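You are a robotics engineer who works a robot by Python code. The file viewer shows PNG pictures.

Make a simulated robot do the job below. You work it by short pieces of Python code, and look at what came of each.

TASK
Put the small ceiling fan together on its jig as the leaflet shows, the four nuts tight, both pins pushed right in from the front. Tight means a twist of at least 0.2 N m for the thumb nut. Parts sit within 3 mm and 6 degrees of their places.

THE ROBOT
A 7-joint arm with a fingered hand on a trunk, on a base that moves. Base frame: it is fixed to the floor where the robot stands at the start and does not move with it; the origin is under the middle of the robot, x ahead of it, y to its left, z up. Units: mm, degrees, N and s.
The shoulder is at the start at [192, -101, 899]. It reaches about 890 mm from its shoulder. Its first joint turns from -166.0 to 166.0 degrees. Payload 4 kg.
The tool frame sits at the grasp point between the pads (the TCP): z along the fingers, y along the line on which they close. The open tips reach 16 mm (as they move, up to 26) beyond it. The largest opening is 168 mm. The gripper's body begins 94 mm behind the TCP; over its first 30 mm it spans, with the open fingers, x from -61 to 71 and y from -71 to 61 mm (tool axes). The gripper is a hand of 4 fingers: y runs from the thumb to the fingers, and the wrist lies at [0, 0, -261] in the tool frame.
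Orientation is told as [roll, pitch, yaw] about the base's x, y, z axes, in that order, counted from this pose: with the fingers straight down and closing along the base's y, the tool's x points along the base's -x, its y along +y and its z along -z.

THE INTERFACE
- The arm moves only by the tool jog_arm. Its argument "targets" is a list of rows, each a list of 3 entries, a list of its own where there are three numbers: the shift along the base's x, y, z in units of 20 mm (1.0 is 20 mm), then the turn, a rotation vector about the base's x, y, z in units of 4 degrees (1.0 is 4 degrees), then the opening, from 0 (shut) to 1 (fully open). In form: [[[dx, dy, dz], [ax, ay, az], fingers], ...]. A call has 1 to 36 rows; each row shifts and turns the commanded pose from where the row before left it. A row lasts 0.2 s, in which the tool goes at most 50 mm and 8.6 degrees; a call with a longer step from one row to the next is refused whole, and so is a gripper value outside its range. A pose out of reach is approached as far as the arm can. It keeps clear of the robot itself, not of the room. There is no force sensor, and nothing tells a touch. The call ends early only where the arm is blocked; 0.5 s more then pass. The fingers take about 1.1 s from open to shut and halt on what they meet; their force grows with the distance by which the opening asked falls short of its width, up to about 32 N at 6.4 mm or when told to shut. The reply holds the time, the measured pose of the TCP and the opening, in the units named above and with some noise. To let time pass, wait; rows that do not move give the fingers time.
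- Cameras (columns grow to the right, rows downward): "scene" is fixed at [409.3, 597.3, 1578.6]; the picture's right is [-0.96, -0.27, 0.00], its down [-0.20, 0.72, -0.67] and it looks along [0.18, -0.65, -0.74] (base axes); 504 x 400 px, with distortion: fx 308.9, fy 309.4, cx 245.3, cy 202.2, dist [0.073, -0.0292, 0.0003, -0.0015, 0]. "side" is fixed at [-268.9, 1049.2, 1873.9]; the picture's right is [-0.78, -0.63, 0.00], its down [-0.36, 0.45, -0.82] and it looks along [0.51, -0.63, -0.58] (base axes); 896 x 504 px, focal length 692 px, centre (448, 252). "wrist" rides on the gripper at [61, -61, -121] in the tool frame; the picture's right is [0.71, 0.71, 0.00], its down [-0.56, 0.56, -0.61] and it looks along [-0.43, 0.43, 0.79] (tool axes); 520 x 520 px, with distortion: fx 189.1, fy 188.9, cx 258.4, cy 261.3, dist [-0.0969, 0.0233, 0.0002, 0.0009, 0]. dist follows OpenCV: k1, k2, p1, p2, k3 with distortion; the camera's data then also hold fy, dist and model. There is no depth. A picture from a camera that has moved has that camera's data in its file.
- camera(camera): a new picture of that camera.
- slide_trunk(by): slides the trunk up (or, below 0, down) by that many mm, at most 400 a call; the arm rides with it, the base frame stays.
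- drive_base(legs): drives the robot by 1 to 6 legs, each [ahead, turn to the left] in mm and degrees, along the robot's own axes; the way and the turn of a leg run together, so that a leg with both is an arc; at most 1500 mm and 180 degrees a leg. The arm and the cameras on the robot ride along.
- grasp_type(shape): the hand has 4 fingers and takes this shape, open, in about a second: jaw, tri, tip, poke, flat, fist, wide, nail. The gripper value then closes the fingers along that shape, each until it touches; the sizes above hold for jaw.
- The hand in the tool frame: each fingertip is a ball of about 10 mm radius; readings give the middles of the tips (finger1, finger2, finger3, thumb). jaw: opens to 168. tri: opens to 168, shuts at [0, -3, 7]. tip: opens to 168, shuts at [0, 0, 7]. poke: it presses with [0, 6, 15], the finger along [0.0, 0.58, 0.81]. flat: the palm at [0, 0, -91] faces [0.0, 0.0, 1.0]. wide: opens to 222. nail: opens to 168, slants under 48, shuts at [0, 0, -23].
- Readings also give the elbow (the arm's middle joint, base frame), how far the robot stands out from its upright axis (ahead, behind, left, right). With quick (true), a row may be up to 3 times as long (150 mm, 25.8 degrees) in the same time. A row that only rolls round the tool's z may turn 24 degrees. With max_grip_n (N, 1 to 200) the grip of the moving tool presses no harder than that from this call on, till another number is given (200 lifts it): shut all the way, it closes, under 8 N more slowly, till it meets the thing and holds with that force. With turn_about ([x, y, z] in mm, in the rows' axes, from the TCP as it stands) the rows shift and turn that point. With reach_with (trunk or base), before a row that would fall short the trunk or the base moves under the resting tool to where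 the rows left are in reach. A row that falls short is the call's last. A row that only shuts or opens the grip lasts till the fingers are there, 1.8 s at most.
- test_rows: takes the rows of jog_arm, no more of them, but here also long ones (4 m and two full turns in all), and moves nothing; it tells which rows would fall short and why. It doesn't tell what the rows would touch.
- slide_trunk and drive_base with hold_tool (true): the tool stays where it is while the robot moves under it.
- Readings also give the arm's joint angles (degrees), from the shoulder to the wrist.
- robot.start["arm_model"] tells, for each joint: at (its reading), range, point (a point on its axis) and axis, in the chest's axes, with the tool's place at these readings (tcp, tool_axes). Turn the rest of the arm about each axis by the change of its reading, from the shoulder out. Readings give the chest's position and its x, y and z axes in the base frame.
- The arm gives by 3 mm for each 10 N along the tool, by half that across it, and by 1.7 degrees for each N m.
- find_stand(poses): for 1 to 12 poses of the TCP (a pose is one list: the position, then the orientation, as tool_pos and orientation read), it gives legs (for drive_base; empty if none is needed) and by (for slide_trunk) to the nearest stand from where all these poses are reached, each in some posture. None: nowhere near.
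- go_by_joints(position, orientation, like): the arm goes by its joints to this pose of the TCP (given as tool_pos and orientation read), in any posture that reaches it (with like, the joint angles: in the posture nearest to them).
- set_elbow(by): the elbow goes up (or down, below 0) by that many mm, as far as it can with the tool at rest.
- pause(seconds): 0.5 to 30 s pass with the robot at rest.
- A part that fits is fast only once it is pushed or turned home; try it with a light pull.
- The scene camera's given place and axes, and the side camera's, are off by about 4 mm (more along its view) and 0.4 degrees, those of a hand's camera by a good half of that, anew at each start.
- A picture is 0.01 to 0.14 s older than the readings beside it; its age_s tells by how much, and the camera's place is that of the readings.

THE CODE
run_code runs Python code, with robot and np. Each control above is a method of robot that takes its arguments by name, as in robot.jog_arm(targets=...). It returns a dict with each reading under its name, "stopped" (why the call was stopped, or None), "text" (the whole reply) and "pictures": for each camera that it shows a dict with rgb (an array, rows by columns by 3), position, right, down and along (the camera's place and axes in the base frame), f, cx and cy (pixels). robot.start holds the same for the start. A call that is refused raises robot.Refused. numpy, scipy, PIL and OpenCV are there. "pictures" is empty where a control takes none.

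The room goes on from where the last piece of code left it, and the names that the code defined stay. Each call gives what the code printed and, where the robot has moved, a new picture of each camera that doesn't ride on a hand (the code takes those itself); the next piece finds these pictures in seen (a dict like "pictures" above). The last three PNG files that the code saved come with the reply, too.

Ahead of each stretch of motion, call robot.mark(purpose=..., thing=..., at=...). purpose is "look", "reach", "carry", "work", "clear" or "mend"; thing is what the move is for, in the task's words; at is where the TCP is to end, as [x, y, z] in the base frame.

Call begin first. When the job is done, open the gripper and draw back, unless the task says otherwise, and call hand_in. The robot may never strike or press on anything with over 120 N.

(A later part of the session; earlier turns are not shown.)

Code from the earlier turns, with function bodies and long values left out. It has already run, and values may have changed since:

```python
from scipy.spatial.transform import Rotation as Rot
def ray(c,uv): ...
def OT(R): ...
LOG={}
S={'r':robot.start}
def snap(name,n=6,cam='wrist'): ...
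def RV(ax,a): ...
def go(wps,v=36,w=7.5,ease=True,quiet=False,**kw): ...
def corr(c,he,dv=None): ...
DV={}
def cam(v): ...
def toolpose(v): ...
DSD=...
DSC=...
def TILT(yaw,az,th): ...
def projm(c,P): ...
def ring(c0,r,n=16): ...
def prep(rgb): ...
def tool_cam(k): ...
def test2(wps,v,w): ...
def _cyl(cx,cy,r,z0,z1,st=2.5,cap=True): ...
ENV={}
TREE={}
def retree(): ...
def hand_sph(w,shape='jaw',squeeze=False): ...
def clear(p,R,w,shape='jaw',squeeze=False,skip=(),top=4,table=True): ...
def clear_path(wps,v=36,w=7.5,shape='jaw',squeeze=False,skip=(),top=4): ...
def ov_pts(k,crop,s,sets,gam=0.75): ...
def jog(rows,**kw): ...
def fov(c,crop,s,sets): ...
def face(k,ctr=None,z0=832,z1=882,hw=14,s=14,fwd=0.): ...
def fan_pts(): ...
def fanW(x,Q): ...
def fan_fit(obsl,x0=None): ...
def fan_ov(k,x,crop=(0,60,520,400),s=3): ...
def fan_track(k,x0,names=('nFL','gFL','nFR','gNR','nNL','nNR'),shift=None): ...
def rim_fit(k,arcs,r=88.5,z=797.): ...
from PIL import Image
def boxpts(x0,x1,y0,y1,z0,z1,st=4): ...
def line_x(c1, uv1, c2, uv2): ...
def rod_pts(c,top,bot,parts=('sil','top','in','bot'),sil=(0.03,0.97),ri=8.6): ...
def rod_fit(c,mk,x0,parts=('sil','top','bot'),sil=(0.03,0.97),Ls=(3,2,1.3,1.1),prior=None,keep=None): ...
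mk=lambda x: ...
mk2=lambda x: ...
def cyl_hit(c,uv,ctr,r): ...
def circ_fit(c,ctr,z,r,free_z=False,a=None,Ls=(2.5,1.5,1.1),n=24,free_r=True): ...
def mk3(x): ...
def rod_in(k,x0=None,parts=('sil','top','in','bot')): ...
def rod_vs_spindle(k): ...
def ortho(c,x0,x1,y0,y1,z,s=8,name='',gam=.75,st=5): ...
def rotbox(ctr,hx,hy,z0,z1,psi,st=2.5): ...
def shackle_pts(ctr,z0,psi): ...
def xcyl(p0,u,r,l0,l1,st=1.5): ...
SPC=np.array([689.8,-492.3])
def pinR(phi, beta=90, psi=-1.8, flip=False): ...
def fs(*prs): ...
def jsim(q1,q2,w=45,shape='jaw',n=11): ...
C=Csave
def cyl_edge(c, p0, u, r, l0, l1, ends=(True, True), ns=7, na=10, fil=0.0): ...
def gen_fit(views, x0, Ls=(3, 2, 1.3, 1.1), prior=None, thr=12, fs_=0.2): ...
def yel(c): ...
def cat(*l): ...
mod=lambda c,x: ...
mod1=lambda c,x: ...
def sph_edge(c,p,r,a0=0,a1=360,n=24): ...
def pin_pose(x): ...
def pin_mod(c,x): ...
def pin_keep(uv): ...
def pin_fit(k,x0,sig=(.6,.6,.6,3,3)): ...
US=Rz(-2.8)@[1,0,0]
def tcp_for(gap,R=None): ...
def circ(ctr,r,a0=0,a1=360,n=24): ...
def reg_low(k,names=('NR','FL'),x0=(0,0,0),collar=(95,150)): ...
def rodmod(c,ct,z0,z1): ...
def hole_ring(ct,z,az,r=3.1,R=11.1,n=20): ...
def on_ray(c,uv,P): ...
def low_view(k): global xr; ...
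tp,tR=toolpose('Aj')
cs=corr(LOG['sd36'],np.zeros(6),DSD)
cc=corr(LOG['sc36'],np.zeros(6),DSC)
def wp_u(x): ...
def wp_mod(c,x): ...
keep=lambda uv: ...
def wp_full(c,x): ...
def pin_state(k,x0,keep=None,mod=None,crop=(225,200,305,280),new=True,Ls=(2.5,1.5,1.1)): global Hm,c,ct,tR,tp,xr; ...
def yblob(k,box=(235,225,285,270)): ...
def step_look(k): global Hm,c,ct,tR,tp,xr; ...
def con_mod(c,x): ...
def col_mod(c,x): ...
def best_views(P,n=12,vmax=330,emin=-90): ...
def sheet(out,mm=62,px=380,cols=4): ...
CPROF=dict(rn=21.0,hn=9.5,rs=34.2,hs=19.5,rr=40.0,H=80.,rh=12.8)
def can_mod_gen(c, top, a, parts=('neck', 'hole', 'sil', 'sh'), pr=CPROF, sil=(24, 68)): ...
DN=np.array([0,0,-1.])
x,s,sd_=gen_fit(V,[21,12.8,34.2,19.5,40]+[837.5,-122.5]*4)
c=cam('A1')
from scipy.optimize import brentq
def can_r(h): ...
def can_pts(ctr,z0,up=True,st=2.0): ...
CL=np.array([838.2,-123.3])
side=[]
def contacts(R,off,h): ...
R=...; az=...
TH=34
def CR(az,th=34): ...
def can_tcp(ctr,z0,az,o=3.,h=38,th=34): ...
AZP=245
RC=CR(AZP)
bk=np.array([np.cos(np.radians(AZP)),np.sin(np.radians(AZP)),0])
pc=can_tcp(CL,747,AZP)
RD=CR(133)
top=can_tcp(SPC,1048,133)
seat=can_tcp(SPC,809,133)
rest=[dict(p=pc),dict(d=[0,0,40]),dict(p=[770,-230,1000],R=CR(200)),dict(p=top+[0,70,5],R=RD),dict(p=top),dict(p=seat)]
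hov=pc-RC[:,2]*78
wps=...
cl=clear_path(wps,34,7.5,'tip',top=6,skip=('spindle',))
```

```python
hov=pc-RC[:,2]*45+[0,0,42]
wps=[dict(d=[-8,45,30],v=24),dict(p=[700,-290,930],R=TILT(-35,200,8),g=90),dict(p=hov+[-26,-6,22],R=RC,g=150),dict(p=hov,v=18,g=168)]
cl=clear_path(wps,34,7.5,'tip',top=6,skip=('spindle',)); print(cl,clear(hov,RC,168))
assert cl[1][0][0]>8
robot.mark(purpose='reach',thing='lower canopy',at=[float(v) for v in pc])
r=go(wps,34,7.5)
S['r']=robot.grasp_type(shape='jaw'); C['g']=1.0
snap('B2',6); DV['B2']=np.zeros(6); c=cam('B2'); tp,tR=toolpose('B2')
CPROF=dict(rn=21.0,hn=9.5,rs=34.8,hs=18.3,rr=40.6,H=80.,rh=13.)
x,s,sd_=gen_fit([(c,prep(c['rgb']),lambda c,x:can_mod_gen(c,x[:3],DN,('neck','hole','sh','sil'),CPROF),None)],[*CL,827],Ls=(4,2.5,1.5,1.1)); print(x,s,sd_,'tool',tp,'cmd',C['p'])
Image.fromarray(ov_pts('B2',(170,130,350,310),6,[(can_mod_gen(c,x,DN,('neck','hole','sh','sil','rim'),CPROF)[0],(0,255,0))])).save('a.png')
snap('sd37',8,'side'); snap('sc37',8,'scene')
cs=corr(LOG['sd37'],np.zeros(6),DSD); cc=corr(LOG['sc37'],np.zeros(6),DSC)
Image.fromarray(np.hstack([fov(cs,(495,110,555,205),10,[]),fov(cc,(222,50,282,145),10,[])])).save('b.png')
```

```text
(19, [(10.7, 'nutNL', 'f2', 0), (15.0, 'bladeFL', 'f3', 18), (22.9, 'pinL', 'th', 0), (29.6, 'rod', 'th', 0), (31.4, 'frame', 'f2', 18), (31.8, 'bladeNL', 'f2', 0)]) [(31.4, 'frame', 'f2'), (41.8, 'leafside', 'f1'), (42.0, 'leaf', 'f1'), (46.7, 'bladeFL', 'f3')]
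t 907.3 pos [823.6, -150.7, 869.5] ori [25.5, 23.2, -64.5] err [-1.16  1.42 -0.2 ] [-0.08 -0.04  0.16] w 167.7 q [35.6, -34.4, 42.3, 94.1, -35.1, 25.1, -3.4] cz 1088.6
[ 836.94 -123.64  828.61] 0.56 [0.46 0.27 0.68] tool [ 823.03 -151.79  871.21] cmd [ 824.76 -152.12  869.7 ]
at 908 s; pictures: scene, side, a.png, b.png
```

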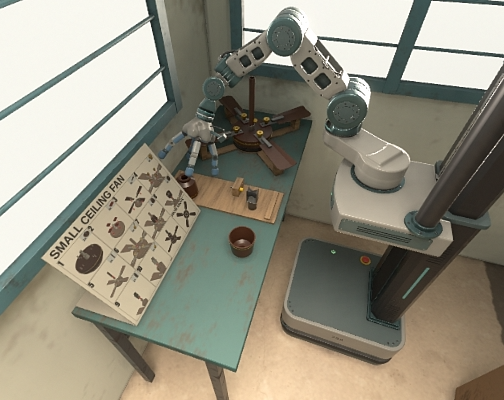

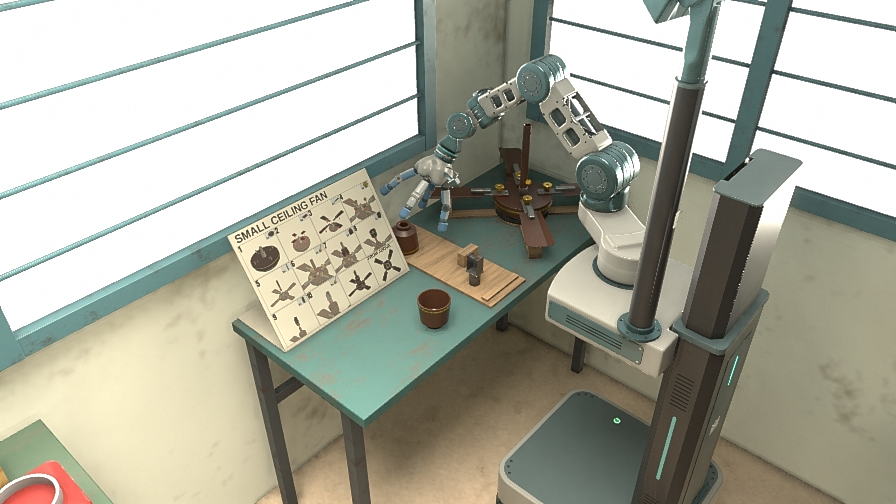

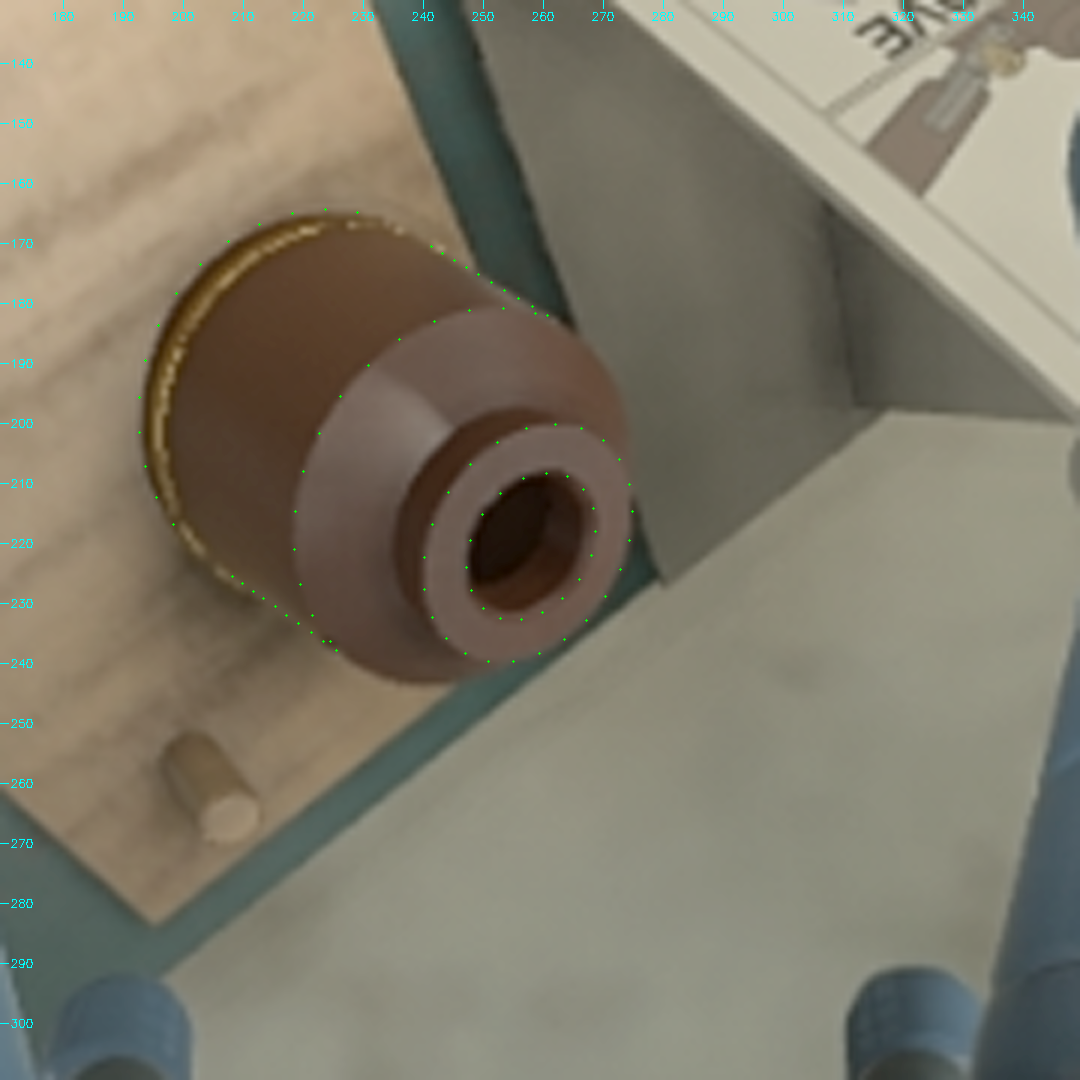

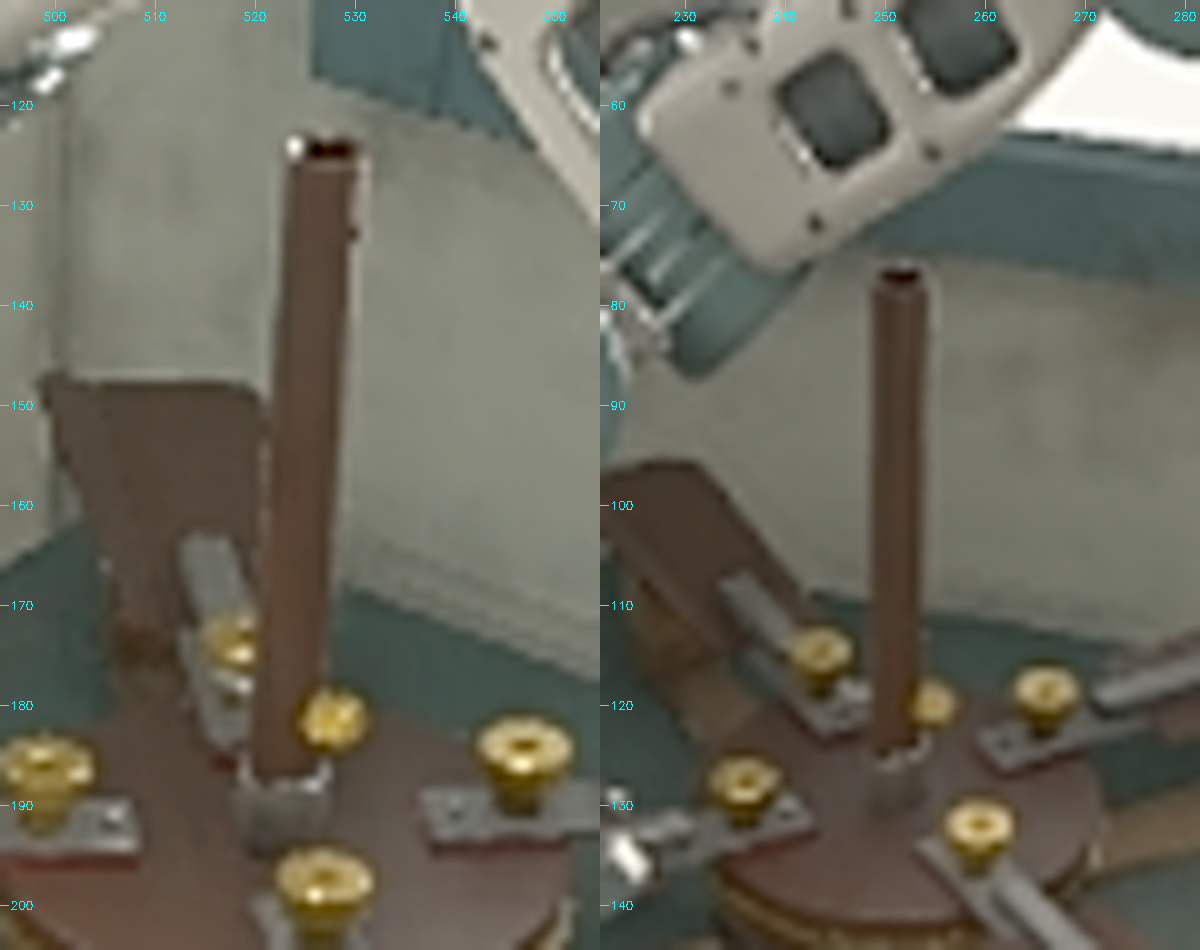

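```python
def mod_pr(c,x): return can_mod_gen(c,x[:3],DN,('neck','hole','sh','sil','rim'),dict(CPROF,rh=x[3],rs=x[4],hs=x[5],rr=x[6]))
x2,s,sd_=gen_fit([(c,prep(c['rgb']),mod_pr,None)],[*x,12.5,34.5,18.5,40],Ls=(2,1.5,1.1)); print(x2,s,sd_)
CPROF.update(rh=x2[3],rs=x2[4],hs=x2[5],rr=x2[6])
ENV['peg']=_cyl(885,-194,7.5,747,778); retree()
top_c=x2[:3]-tp+C['p']; print(top_c)
pc=can_tcp(top_c[:2],747.2,AZP)
wps=[dict(p=pc-RC[:,2]*38+[0,0,6],g=104,n=4),dict(p=pc,g=96,v=13)]
print(clear_path(wps,14,6,top=5))
r=go(wps,14,6); print(r['fingertips'])
snap('B3',6); DV['B3']=np.zeros(6); c=cam('B3'); tp,tR=toolpose('B3')
Image.fromarray(ov_pts('B3',(160,140,370,330),5,[(can_mod_gen(c,top_c-C['p']+tp,DN,('neck','hole','sh','sil','rim'),CPROF)[0],(0,255,0))])).save('a.png')
```

```text
[ 837.61 -123.35  827.73   13.01   35.38   17.36   40.29] 0.5 [0.77 0.35 1.01 0.32 0.3  0.68 0.42]
[ 839.35 -123.68  826.22]
(9, [(4.8, 'canL', 'th', 8), (5.1, 'table', 'f3', 8), (9.7, 'peg', 'f3', 8), (12.9, 'leafside', 'f1', 8), (19.6, 'leaf', 'f1', 8)])
t 910.4 pos [836.5, -129.7, 788.6] ori [25.5, 23.2, -64.5] err [-0.04 -0.01 -1.99] [-0.08 -0.04  0.16] w 95.0 q [31.8, -32.7, 55.1, 89.6, -32.5, 17.4, -6.8] cz 1088.6
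[[56.9, 0.1, 6.6], [-0.2, 56.7, 6.9], [-56.9, -0.4, 6.6], [-0.3, -56.8, 6.5]]
at 910 s; pictures: scene, side, a.png
```

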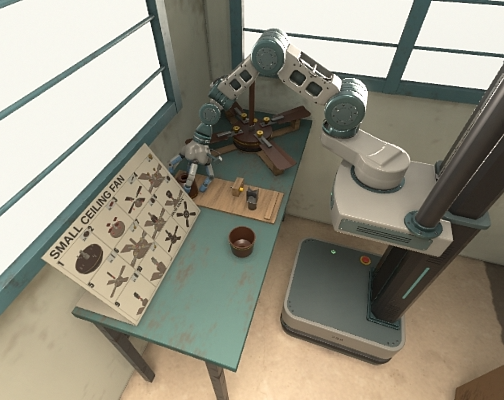

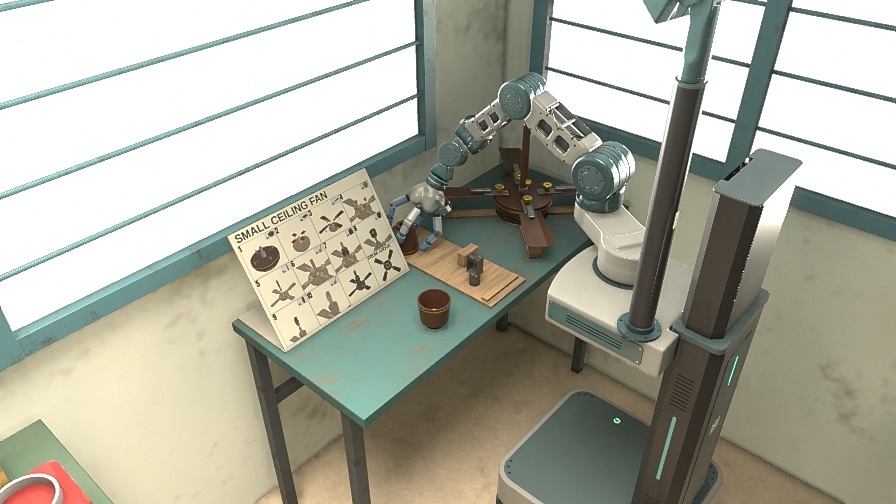

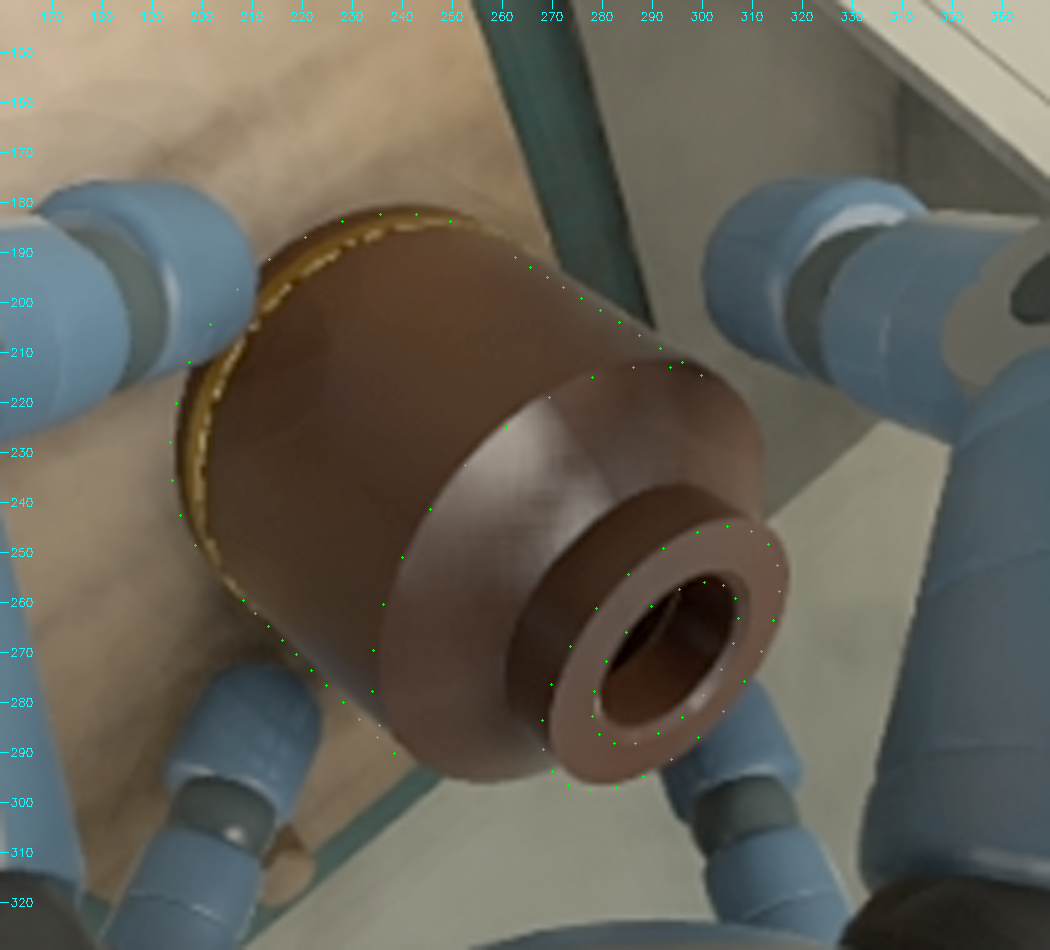

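```python
A0T=RC.T@DN   # canopy axis (neck->rim) in the tool frame when upright
FW=RC.T@(-bk); LT=np.cross(-A0T,FW)  # forward, left
def can_ax(x): a=A0T+np.radians(x[3])*FW+np.radians(x[4])*LT; return a/np.linalg.norm(a)
def can_fit(k,x0,parts=('neck','hole','sh','sil','rim'),Ls=(4,2.5,1.5,1.1),prof=False,show=True):
    c=tool_cam(k); ft=np.array(LOG[k]['read']['fingertips'])
    q=[projm(c,ft[i])[0] for i in (0,3)]
    def keep(uv):
        m=np.ones(len(uv))
        for qq,sg in zip(q,(1,-1)): m[(np.hypot(*(uv-qq).T)<17.5)|((sg*(uv[:,0]-qq[0])>0)&(np.abs(uv[:,1]-qq[1]-3)<20))]=0
        return m
    if prof:
        mod=lambda c,x:can_mod_gen(c,x[:3],can_ax(x),parts,dict(CPROF,rh=x[5],rs=x[6],hs=x[7],rr=x[8])); x0=np.r_[x0[:5],CPROF['rh'],CPROF['rs'],CPROF['hs'],CPROF['rr']]
    else: mod=lambda c,x:can_mod_gen(c,x[:3],can_ax(x),parts,CPROF)
    x,s,sd_=gen_fit([(c,prep(c['rgb']),mod,keep)],x0,Ls=Ls); print(k,'neck(tool)',x[:3],'rim swung fwd,left',x[3:5],x[5:],s,sd_)
    return x,fov(c,(170,150,350,320),5,[(mod(c,x)[0],(0,255,0))])
x0=np.r_[tR.T@(top_c-C['p']),0,0]
xc0,im=can_fit('B3',x0,prof=True); print('world neck',tp+tR@xc0[:3],'rel',tR@xc0[:3],'planned',top_c-C['p'])
CPROF.update(rh=xc0[5],rs=xc0[6],hs=xc0[7],rr=xc0[8])
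r=jog([[[0,0,0],[0,0,0],60/168]],max_grip_n=10); C['g']=60/168; print(S['r']['fingertips'])
snap('B4',6); DV['B4']=np.zeros(6); xc1,im2=can_fit('B4',xc0[:5])
Image.fromarray(np.hstack([im,im2])).save('a.png')
```

```text
B3 neck(tool) [ 19.03  18.64 -24.77] rim swung fwd,left [ 0.76 -0.83] [12.12 35.56 17.59 42.11] 0.52 [0.31 0.48 0.64 0.34 0.38 0.28 0.24 0.41 0.52]
world neck [ 839.88 -123.29  825.36] rel [ 3.16  7.6  35.43] planned [ 2.8   6.01 35.63]
t 911.5 pos [836.1, -130.2, 792.1] ori [25.4, 23.1, -64.7] err [-0.44 -0.51  1.51] [-0.21, 0.0, -0.0] w 77.7 q [31.8, -32.8, 54.9, 89.7, -32.4, 17.5, -6.8]
[[47.4, 0.1, 6.1], [-0.1, 47.8, 6.1], [-47.5, -0.1, 5.5], [-0.4, -46.5, 5.8]]
B4 neck(tool) [ 16.16  18.77 -26.53] rim swung fwd,left [ 2.2  -0.59] [] 0.5 [0.19 0.16 0.29 0.2  0.2 ]
at 912 s; pictures: scene, side, a.png
```

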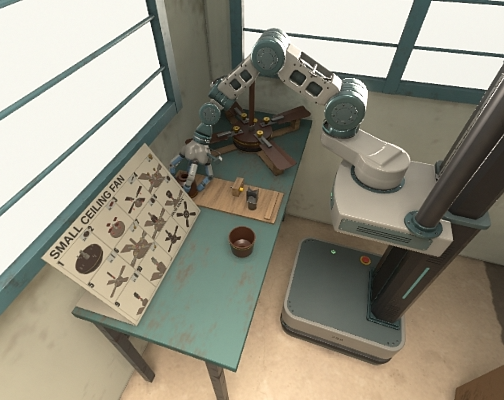

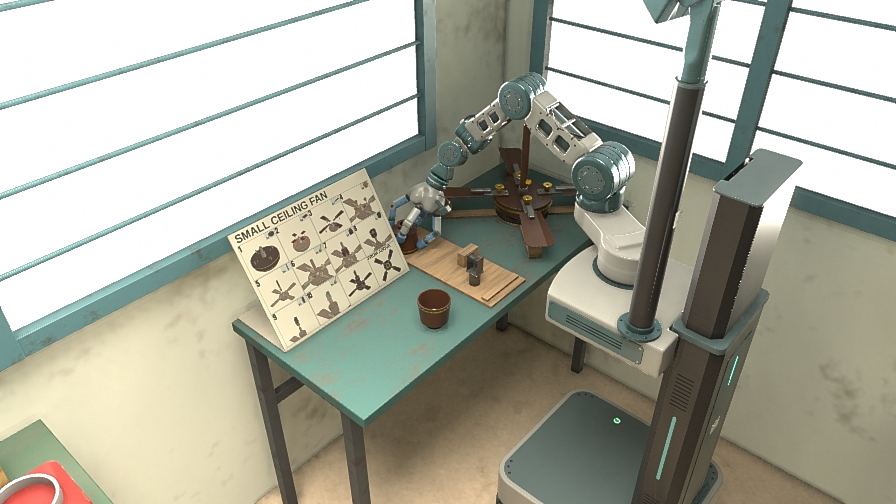

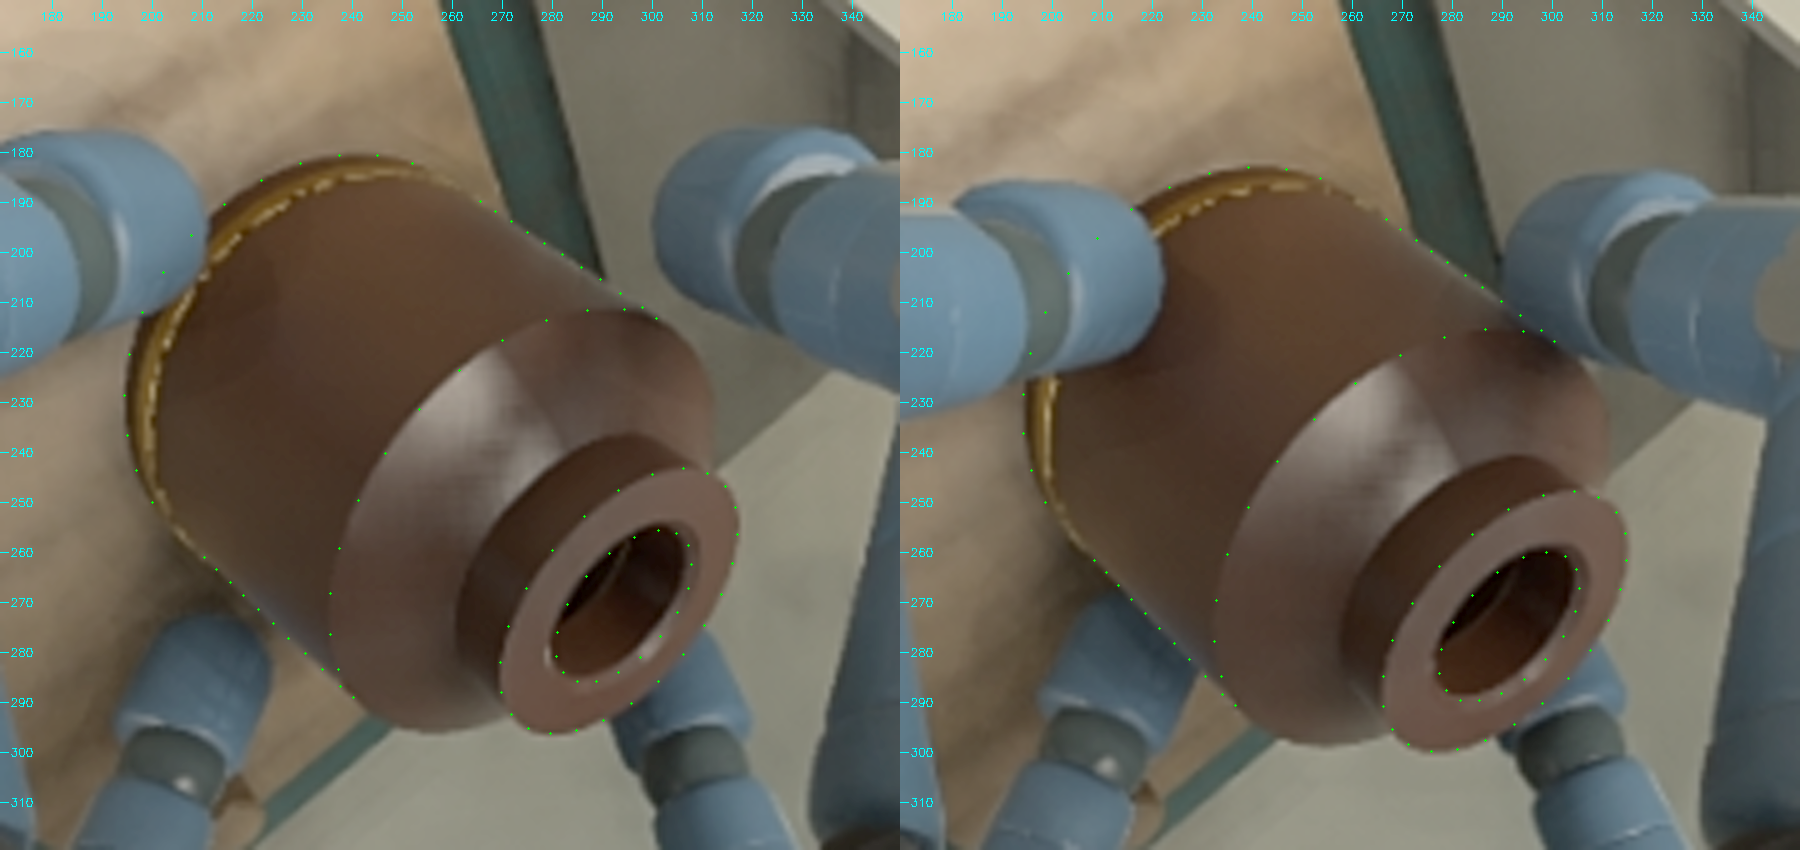

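```python
robot.mark(purpose='carry',thing='lower canopy',at=[float(v) for v in seat])
r=go([dict(d=[0,0,14],v=9),dict(d=[0,-1,40],v=18)],18,6); print(r['fingertips'])
snap('B5',6); DV['B5']=np.zeros(6); xc2,im=can_fit('B5',xc1)
Image.fromarray(np.hstack([im2,im])).save('a.png')
```

```text
t 912.9 pos [836.4, -130.9, 844.7] ori [25.5, 23.2, -64.7] err [-0.14 -0.21  0.11] [-0.08 -0.04 -0.04] w 73.0 q [32.2, -32.9, 46.5, 92.0, -33.8, 22.7, -3.4] cz 1088.6
[[44.9, -0.1, 6.1], [0.8, 44.5, 5.7], [-42.8, -0.7, 6.6], [0.5, -43.1, 6.3]]
B5 neck(tool) [ 14.87  16.77 -27.57] rim swung fwd,left [ 5.08 -1.28] [] 0.56 [0.36 0.62 0.78 0.84 0.71]
at 913 s; pictures: scene, side, a.png
```

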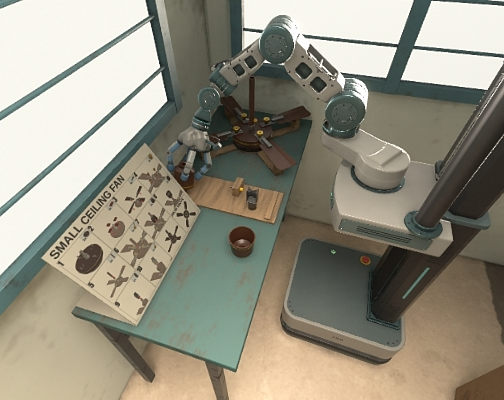

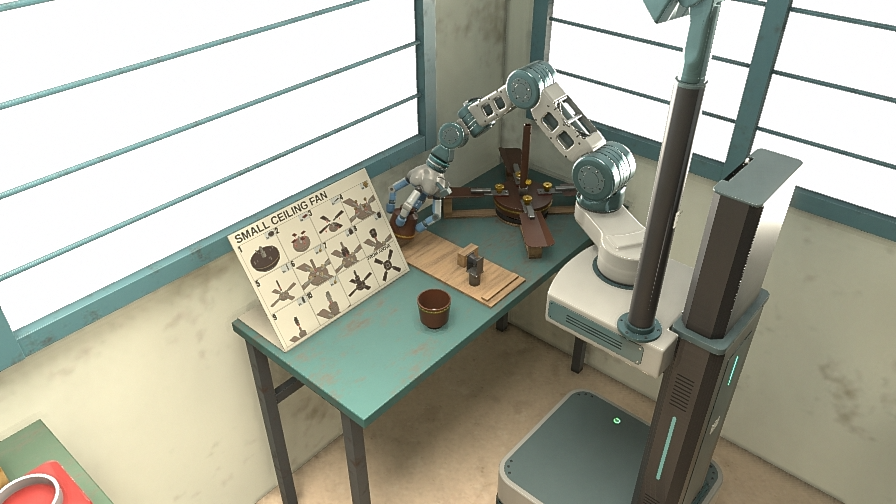

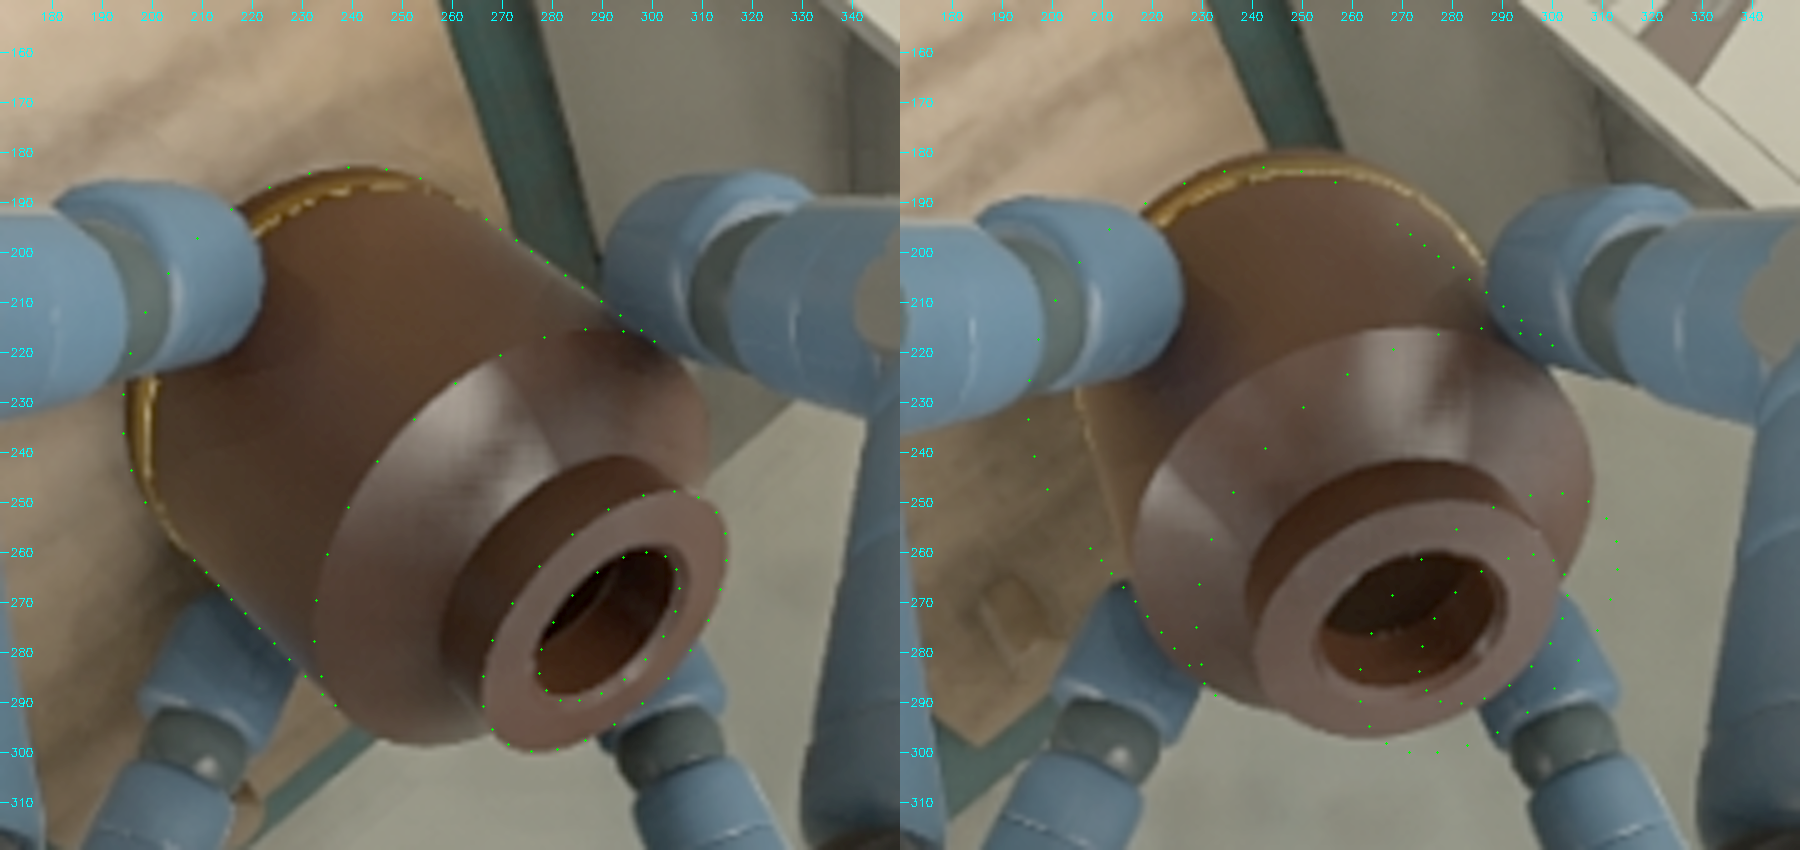

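```python
def can_ax(x):
    return RV(LT,-x[3])@RV(FW,x[4])@A0T if False else (lambda a:a/np.linalg.norm(a))(A0T+np.tan(np.radians(x[3]))*FW+np.tan(np.radians(x[4]))*LT)
def can_guess(k,uvn,th,dist=118):
    c=tool_cam(k); return np.r_[c['position']+ray(c,uvn)[0]*dist,th,0]
c=tool_cam('B4'); print(np.linalg.norm(xc1[:3]-c['position']),projm(c,xc1[:3]))
xc2,im=can_fit('B5',can_guess('B5',(271,273),20,128),parts=('neck','hole'),Ls=(5,3,2,1.2))
xc2,im=can_fit('B5',xc2,Ls=(3,2,1.2))
snap('B6',6); DV['B6']=np.zeros(6); xc3,im2=can_fit('B6',xc2,Ls=(3,2,1.2))
Image.fromarray(np.hstack([im,im2])).save('a.png')
a=can_ax(xc3); print('angle to tool axis',np.degrees(np.arccos(a[2])))
ft=np.array(S['r']['fingertips']); 
for f in ft: l=(f-xc3[:3])@a; print('below neck %.1f  radius %.1f  wall %.1f'%(l,np.linalg.norm(f-xc3[:3]-l*a),can_r(80-l)))
```

```text
129.15045666317477 [[291.8  275.31]]
B5 neck(tool) [  8.22   7.79 -28.77] rim swung fwd,left [18.87  1.4 ] [] 0.76 [1.11 1.07 1.46 1.54 1.91]
B5 neck(tool) [  6.74   9.31 -26.63] rim swung fwd,left [19.44 -0.09] [] 0.62 [0.28 0.22 0.4  0.29 0.3 ]
B6 neck(tool) [  6.65   9.36 -26.46] rim swung fwd,left [19.41 -0.08] [] 0.6 [0.31 0.22 0.43 0.27 0.31]
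angle to tool axis 14.585986132102299
below neck 26.3  radius 43.8  wall 35.5
below neck 25.9  radius 40.4  wall 35.5
below neck 42.6  radius 42.7  wall 37.0
below neck 42.1  radius 45.7  wall 37.0
at 913 s; pictures: a.png
```

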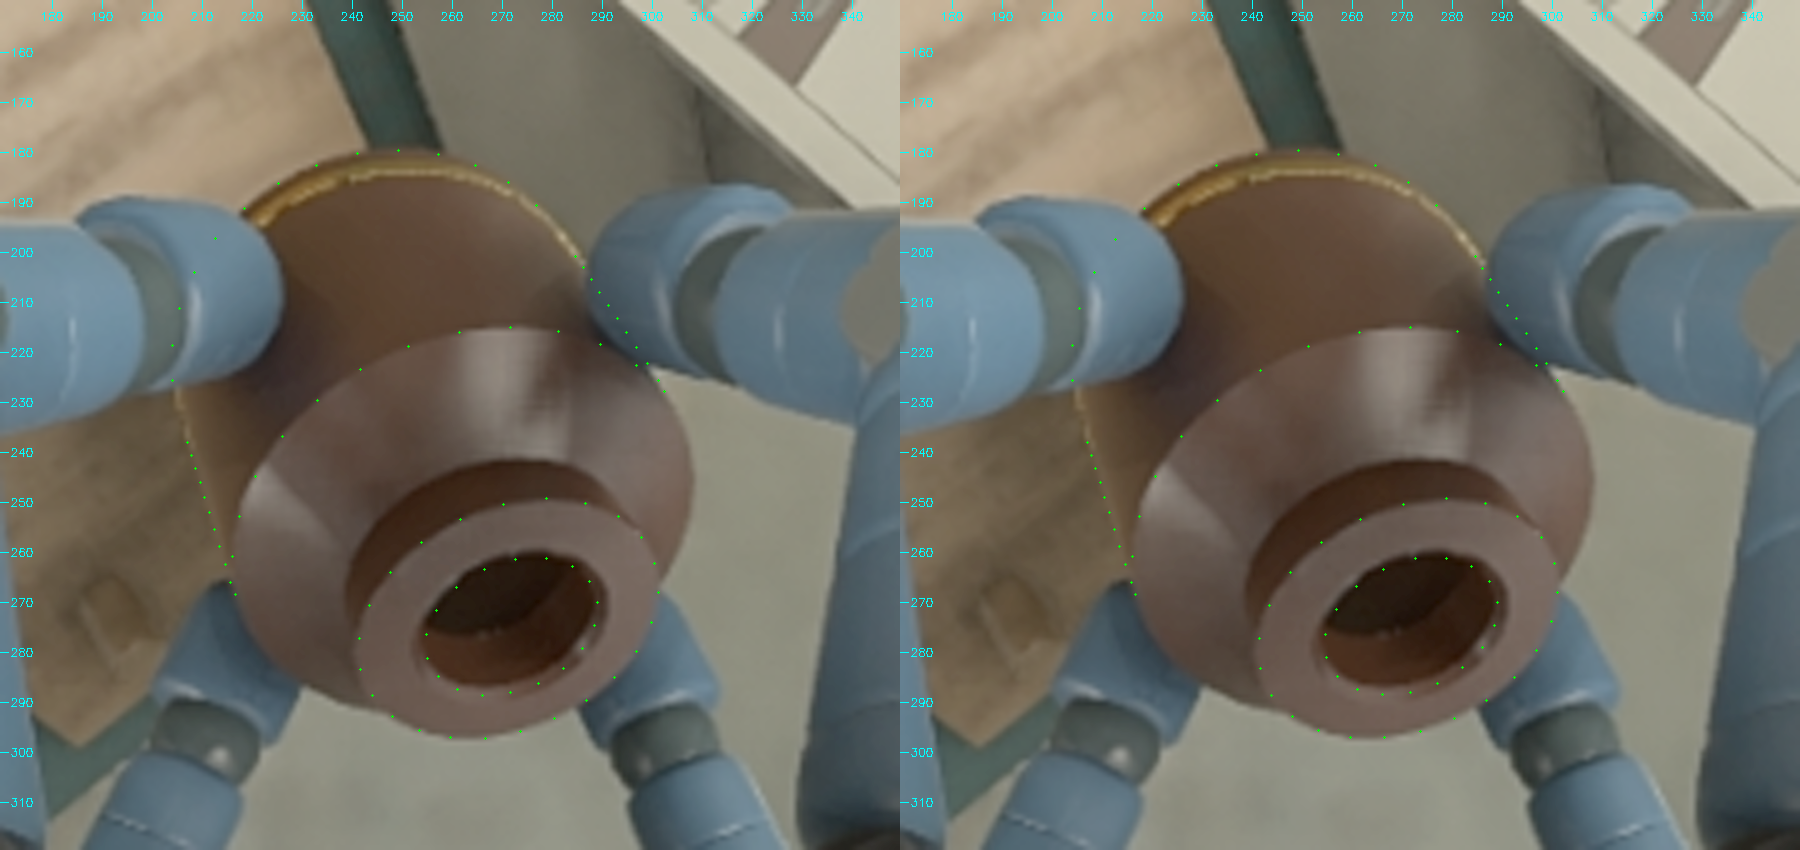

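```python
def upright_R(a,R):  # smallest turn of R that points the tool-frame axis a straight down
    w=R@a; ax=np.cross(w,DN); return Rot.from_rotvec(ax/np.linalg.norm(ax)*np.arccos(np.clip(w@DN,-1,1))).as_matrix()@R
a=can_ax(xc3); R1=upright_R(a,C['R']); rimT=xc3[:3]+80*a
CL2=np.array([828.,-146.]); p1=np.r_[CL2,747]-R1@rimT; print(p1,OT(R1),'rim now',C['p']+C['R']@rimT)
ENV['canL']=can_pts(CL2,747); retree()
def pinch_tcp(ctr,z0,az,th=18,h=56,off=44.):
    R=CR(az,th); return np.array([ctr[0],ctr[1],z0+h])-R@np.array([off/2**.5,off/2**.5,6.5]),R
def hand_asym(rs):
    S_=[];N=[]
    for (nm,d),r_ in zip((('f1',(1,0)),('f2',(0,1)),('f3',(-1,0)),('th',(0,-1))),rs):
        s,n=hand_sph(2*(r_-9.5)); m=np.array(n)==nm; S_.append(s[m]); N+=[nm]*m.sum()
    m=~np.isin(np.array(n),['f1','f2','f3','th']); S_.append(s[m]); N+=list(np.array(n)[m]); return np.vstack(S_),N
def clear2(p,R,rs,skip=(),top=5):
    S_,N=hand_asym(rs); W=np.asarray(p)+S_[:,:3]@R.T; out=[]
    for k,t in TREE.items():
        if k in skip: continue
        d=t.query(W)[0]-S_[:,3]; i=d.argmin(); out.append((round(float(d[i]),1),k,str(N[i])))
    d=W[:,2]-S_[:,3]-747; out.append((round(float(d.min()),1),'table',str(N[d.argmin()])))
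    return sorted(out)[:top]
print('set down',clear(p1,R1,96,top=4))
p2,R2=pinch_tcp(CL2,747,245); print(p2,OT(R2)); print('open',clear2(p2,R2,[70]*4),'\nheld',clear2(p2,R2,[60,60,25,25],skip=('canL',)))
mid=(p1+p2)/2
for t in np.linspace(0,1,6):
    Rm=Rot.from_rotvec(Rot.from_matrix(R2@R1.T).as_rotvec()*t).as_matrix()@R1; print(round(t,1),clear2(p1+(p2-p1)*t,Rm,[58+14*min(1,t*2.5)]*4,top=2))
for az in (133,):
    p3,R3=pinch_tcp(SPC,809,az,off=42.3); print(p3,OT(R3),'\nheld',clear2(p3,R3,[60,60,25,25],skip=('spindle',)),'\nopen',clear2(p3,R3,[68]*4,skip=('spindle',)))
    print('top',clear2(p3+[0,0,150],R3,[60,60,25,25],skip=('spindle',),top=2),clear2(p3+[0,0,70],R3,[60,60,25,25],skip=('spindle',),top=2))
test2([dict(p=p1,R=R1),dict(p=p2,R=R2),dict(d=[0,0,40]),dict(p=[770,-230,1000],R=CR(200,18)),dict(p=p3+[0,70,245],R=R3),dict(p=p3+[0,0,240]),dict(p=p3)],40,8.4)
```

```text
[ 824.41 -149.06  798.55] [ 10.37  10.31 -69.08] rim now [ 847.33 -112.35  797.4 ]
set down [(8.3, 'canL', 'f2'), (23.3, 'peg', 'f3'), (23.3, 'table', 'f3'), (28.3, 'leafside', 'f1')]
[ 809.47 -185.75  795.59] [ 12.94  12.62 -68.56]
open [(4.8, 'canL', 'f2'), (14.6, 'table', 'f3'), (27.2, 'peg', 'f2'), (27.5, 'bladeFL', 'f3'), (38.9, 'postFL', 'f3')] 
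held [(24.4, 'table', 'f3'), (26.5, 'peg', 'f2'), (46.1, 'bladeFL', 'f3'), (58.5, 'postFL', 'f3'), (64.7, 'leafside', 'f1')]
0.0 [(8.8, 'canL', 'f2'), (22.2, 'table', 'f3')]
0.2 [(10.8, 'canL', 'f2'), (19.9, 'table', 'f3')]
0.4 [(13.5, 'canL', 'f2'), (17.4, 'table', 'f3')]
0.6 [(10.1, 'canL', 'f2'), (16.3, 'table', 'f3')]
0.8 [(7.7, 'canL', 'f2'), (15.2, 'table', 'f3')]
1.0 [(6.4, 'canL', 'f1'), (14.1, 'table', 'f3')]
[ 660.99 -461.41  858.11] [ 12.94  12.62 179.44] 
held [(3.2, 'nutNL', 'f3'), (8.6, 'rod', 'palm'), (16.1, 'pinL', 'f2'), (19.9, 'bladeNL', 'f3'), (21.8, 'nutFL', 'f1')] 
open [(8.6, 'rod', 'palm'), (18.6, 'motor', 'th'), (20.5, 'nutFL', 'f1'), (20.5, 'nutNR', 'f2'), (22.4, 'pinL', 'f1')]
top [(21.6, 'rod', 'f1'), (125.9, 'pinL', 'f3')] [(9.4, 'rod', 'palm'), (53.7, 'pinL', 'f3')]
27 rows
every row is in reach
fingertips at the last pose, as now bent (base frame): [[706.0, -464.0, 862.0], [659.0, -507.0, 862.0], [620.0, -463.0, 843.0], [664.0, -421.0, 843.0]]
at 913 s; pictures: scene, side
```

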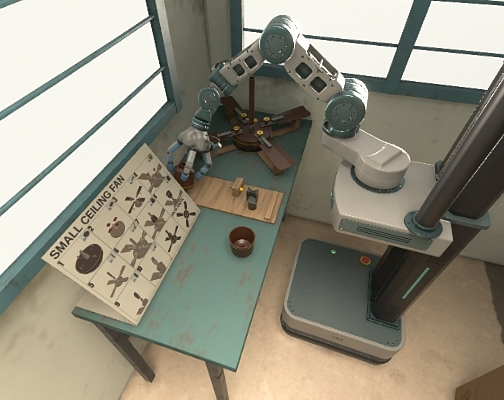

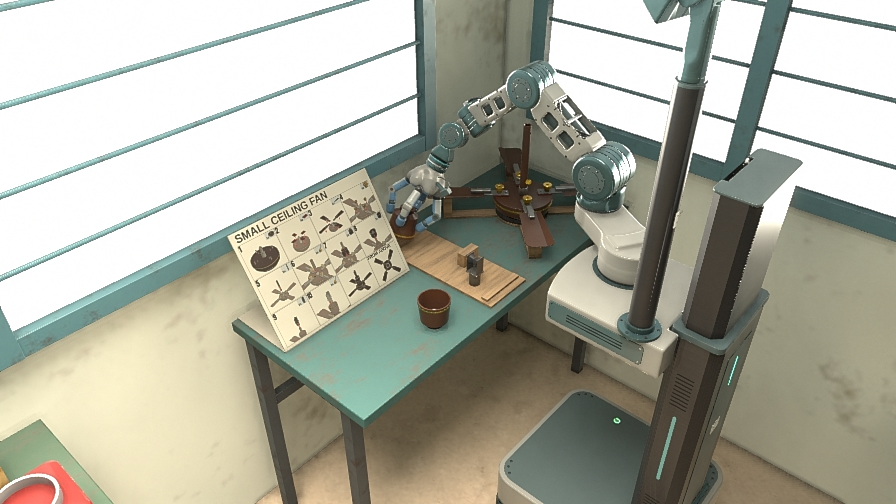

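```python
robot.mark(purpose='mend',thing='lower canopy',at=[float(v) for v in p1])
r=go([dict(p=p1+[0,0,22],R=R1,w=5),dict(p=p1+[0,0,6],v=10),dict(p=p1+[0,0,-.8],v=4)],14,5); print(r['fingertips'])
snap('B7',6); DV['B7']=np.zeros(6); xc4,im=can_fit('B7',xc3,Ls=(3,2,1.2))
tp,tR=toolpose('B7'); a=can_ax(xc4); print('axis',tR@a,'rim',tp+tR@(xc4[:3]+80*a))
Image.fromarray(im).save('a.png')
```

```text
t 915.1 pos [823.5, -148.1, 797.0] ori [10.5, 10.3, -69.0] err [-0.91  0.96 -0.75] [ 0.03 -0.12  0.06] w 72.3 q [25.1, -33.6, 48.8, 88.6, -15.2, 34.0, -4.7] cz 1088.6
[[44.9, -0.1, 6.1], [0.8, 44.5, 5.7], [-42.8, -0.7, 6.6], [0.5, -43.1, 6.3]]
B7 neck(tool) [  6.48   9.48 -26.  ] rim swung fwd,left [19.62  0.18] [] 0.46 [0.24 0.19 0.43 0.3  0.22]
axis [ 0.  0. -1.] rim [ 826.36 -146.62  746.83]
at 915 s; pictures: scene, side, a.png
```

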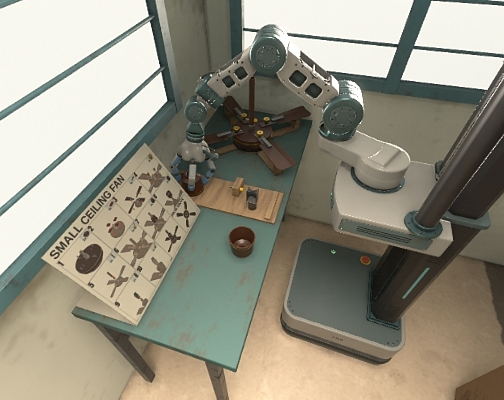

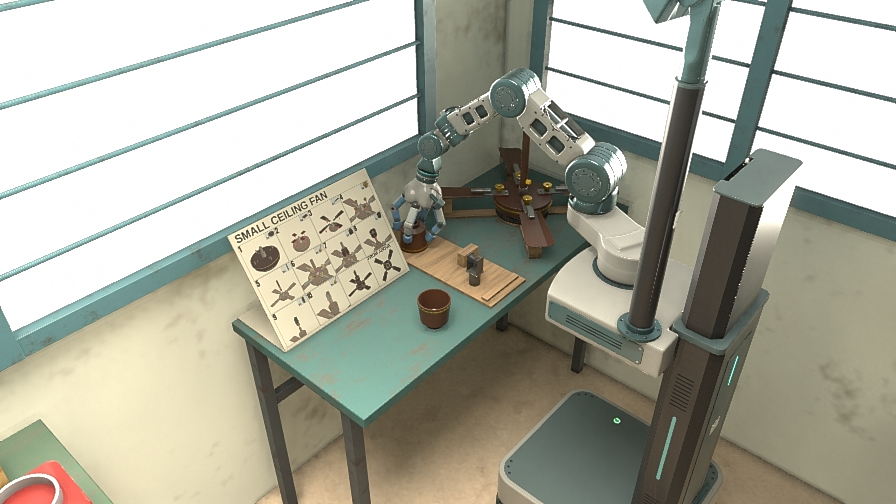

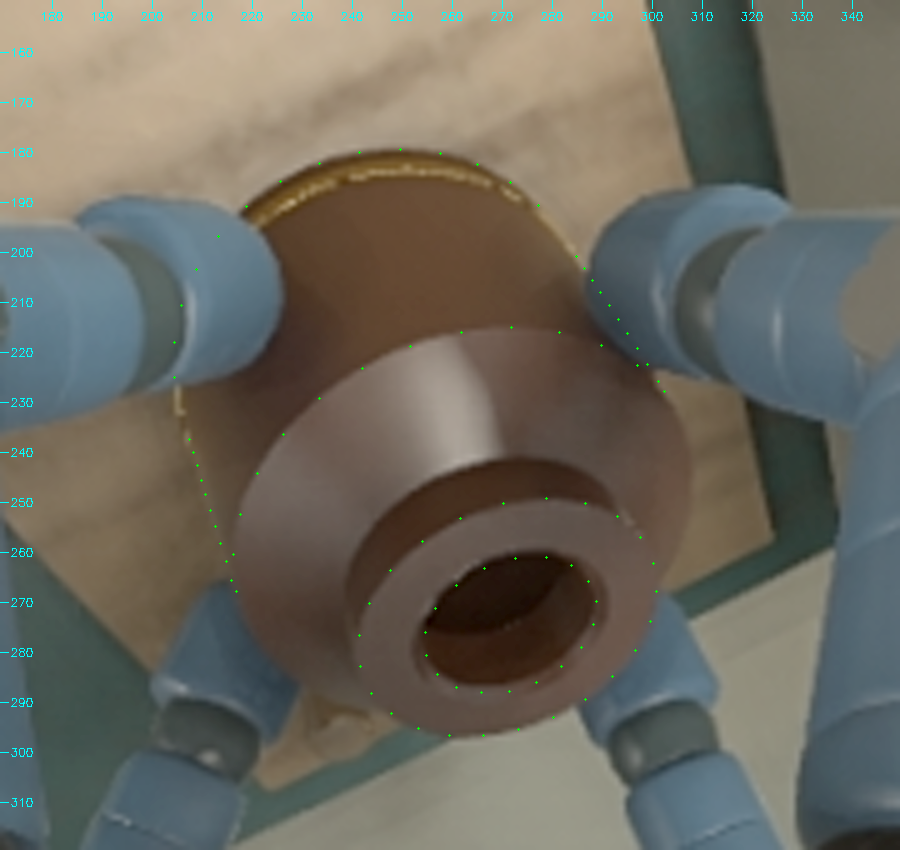

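```python
CL2=(tp+tR@(xc4[:3]+80*a))[:2]-tp[:2]+C['p'][:2]; print(CL2)
r=jog([[[0,0,0],[0,0,0],122/168]]); C['g']=122/168
p2,R2=pinch_tcp(CL2,747,245,th=17,off=43.5)
r=go([dict(p=p2,R=R2)],14,5); print(r['fingertips'])
def can_ax2(x,A): 
    f=np.cross(A,[1,-1,0.]); f/=np.linalg.norm(f); f*=np.sign(f@[1,1,0]); l=np.cross(-A,f); a=A+np.tan(np.radians(x[3]))*f+np.tan(np.radians(x[4]))*l; return a/np.linalg.norm(a)
def can_fit2(k,x0,parts=('neck','hole','sh','sil','rim'),Ls=(4,2.5,1.5,1.1),crop=(225,170,385,340),s_=5):
    c=tool_cam(k); Sx,N=hand_asym(np.linalg.norm(np.array(LOG[k]['read']['fingertips'])[:,:2],axis=1)); m=np.isin(N,['f1','th'])
    Q=projm(c,Sx[m,:3]); RR=189*(Sx[m,3]+1.5)/((Sx[m,:3]-c['position'])@c['along'])+1.5
    keep=lambda uv:((np.linalg.norm(uv[:,None]-Q[None],axis=2)>RR[None]).all(1)&(uv[:,1]<322)).astype(float)
    mod=lambda c,x:can_mod_gen(c,x[:3],can_ax2(x,A2T),parts,CPROF)
    x,s,sd_=gen_fit([(c,prep(c['rgb']),mod,keep)],x0,Ls=Ls); print(k,'neck(tool)',x[:3],'rim swung fwd,left',x[3:5],s,sd_)
    P=mod(c,x)[0]; kk=keep(projm(c,P))>0
    return x,fov(c,crop,s_,[(P[kk],(0,255,0)),(P[~kk],(255,0,0))] if (~kk).any() else [(P,(0,255,0))])
A2T=R2.T@DN
snap('B8',6); DV['B8']=np.zeros(6); x0=np.r_[R2.T@(np.r_[CL2,827]-C['p']),0,0]; print(x0)
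xd0,im=can_fit2('B8',x0); Image.fromarray(im).save('a.png')
a=can_ax2(xd0,A2T); l=(6.5-xd0[2])/a[2]; q=xd0[:3]+l*a; print('axis at ball plane',q,'offset',(q[0]+q[1])/2**.5,'side',(q[0]-q[1])/2**.5,'below neck',l)
```

```text
[ 828.27 -145.63]
t 916.3 pos [823.2, -148.0, 796.7] ori [10.4, 10.3, -69.0] err [-1.21  1.06 -1.05] [-0.0, -0.03, 0.08] w 120.8 q [25.1, -33.6, 48.9, 88.5, -15.2, 34.1, -4.7]
t 917.6 pos [809.7, -184.3, 795.8] ori [12.1, 12.0, -68.7] err [-0.19  0.76 -0.7 ] [0.03 0.11 0.04] w 120.9 q [32.4, -36.8, 48.2, 91.6, -17.8, 31.3, -7.7] cz 1091.8
[[69.9, -0.1, 6.7], [0.1, 70.0, 6.1], [-70.2, 0.4, 6.9], [0.0, -70.0, 7.2]]
[ 35.72  35.72 -16.45   0.     0.  ]
B8 neck(tool) [ 35.91  34.86 -12.69] rim swung fwd,left [ 0.56 -0.7 ] 0.42 [0.18 0.28 0.49 0.25 0.2 ]
axis at ball plane [31.73 31.02  6.5 ] offset 44.37719609238749 side 0.5019743009330944 below neck 20.01385844001916
at 918 s; pictures: scene, side, a.png
```

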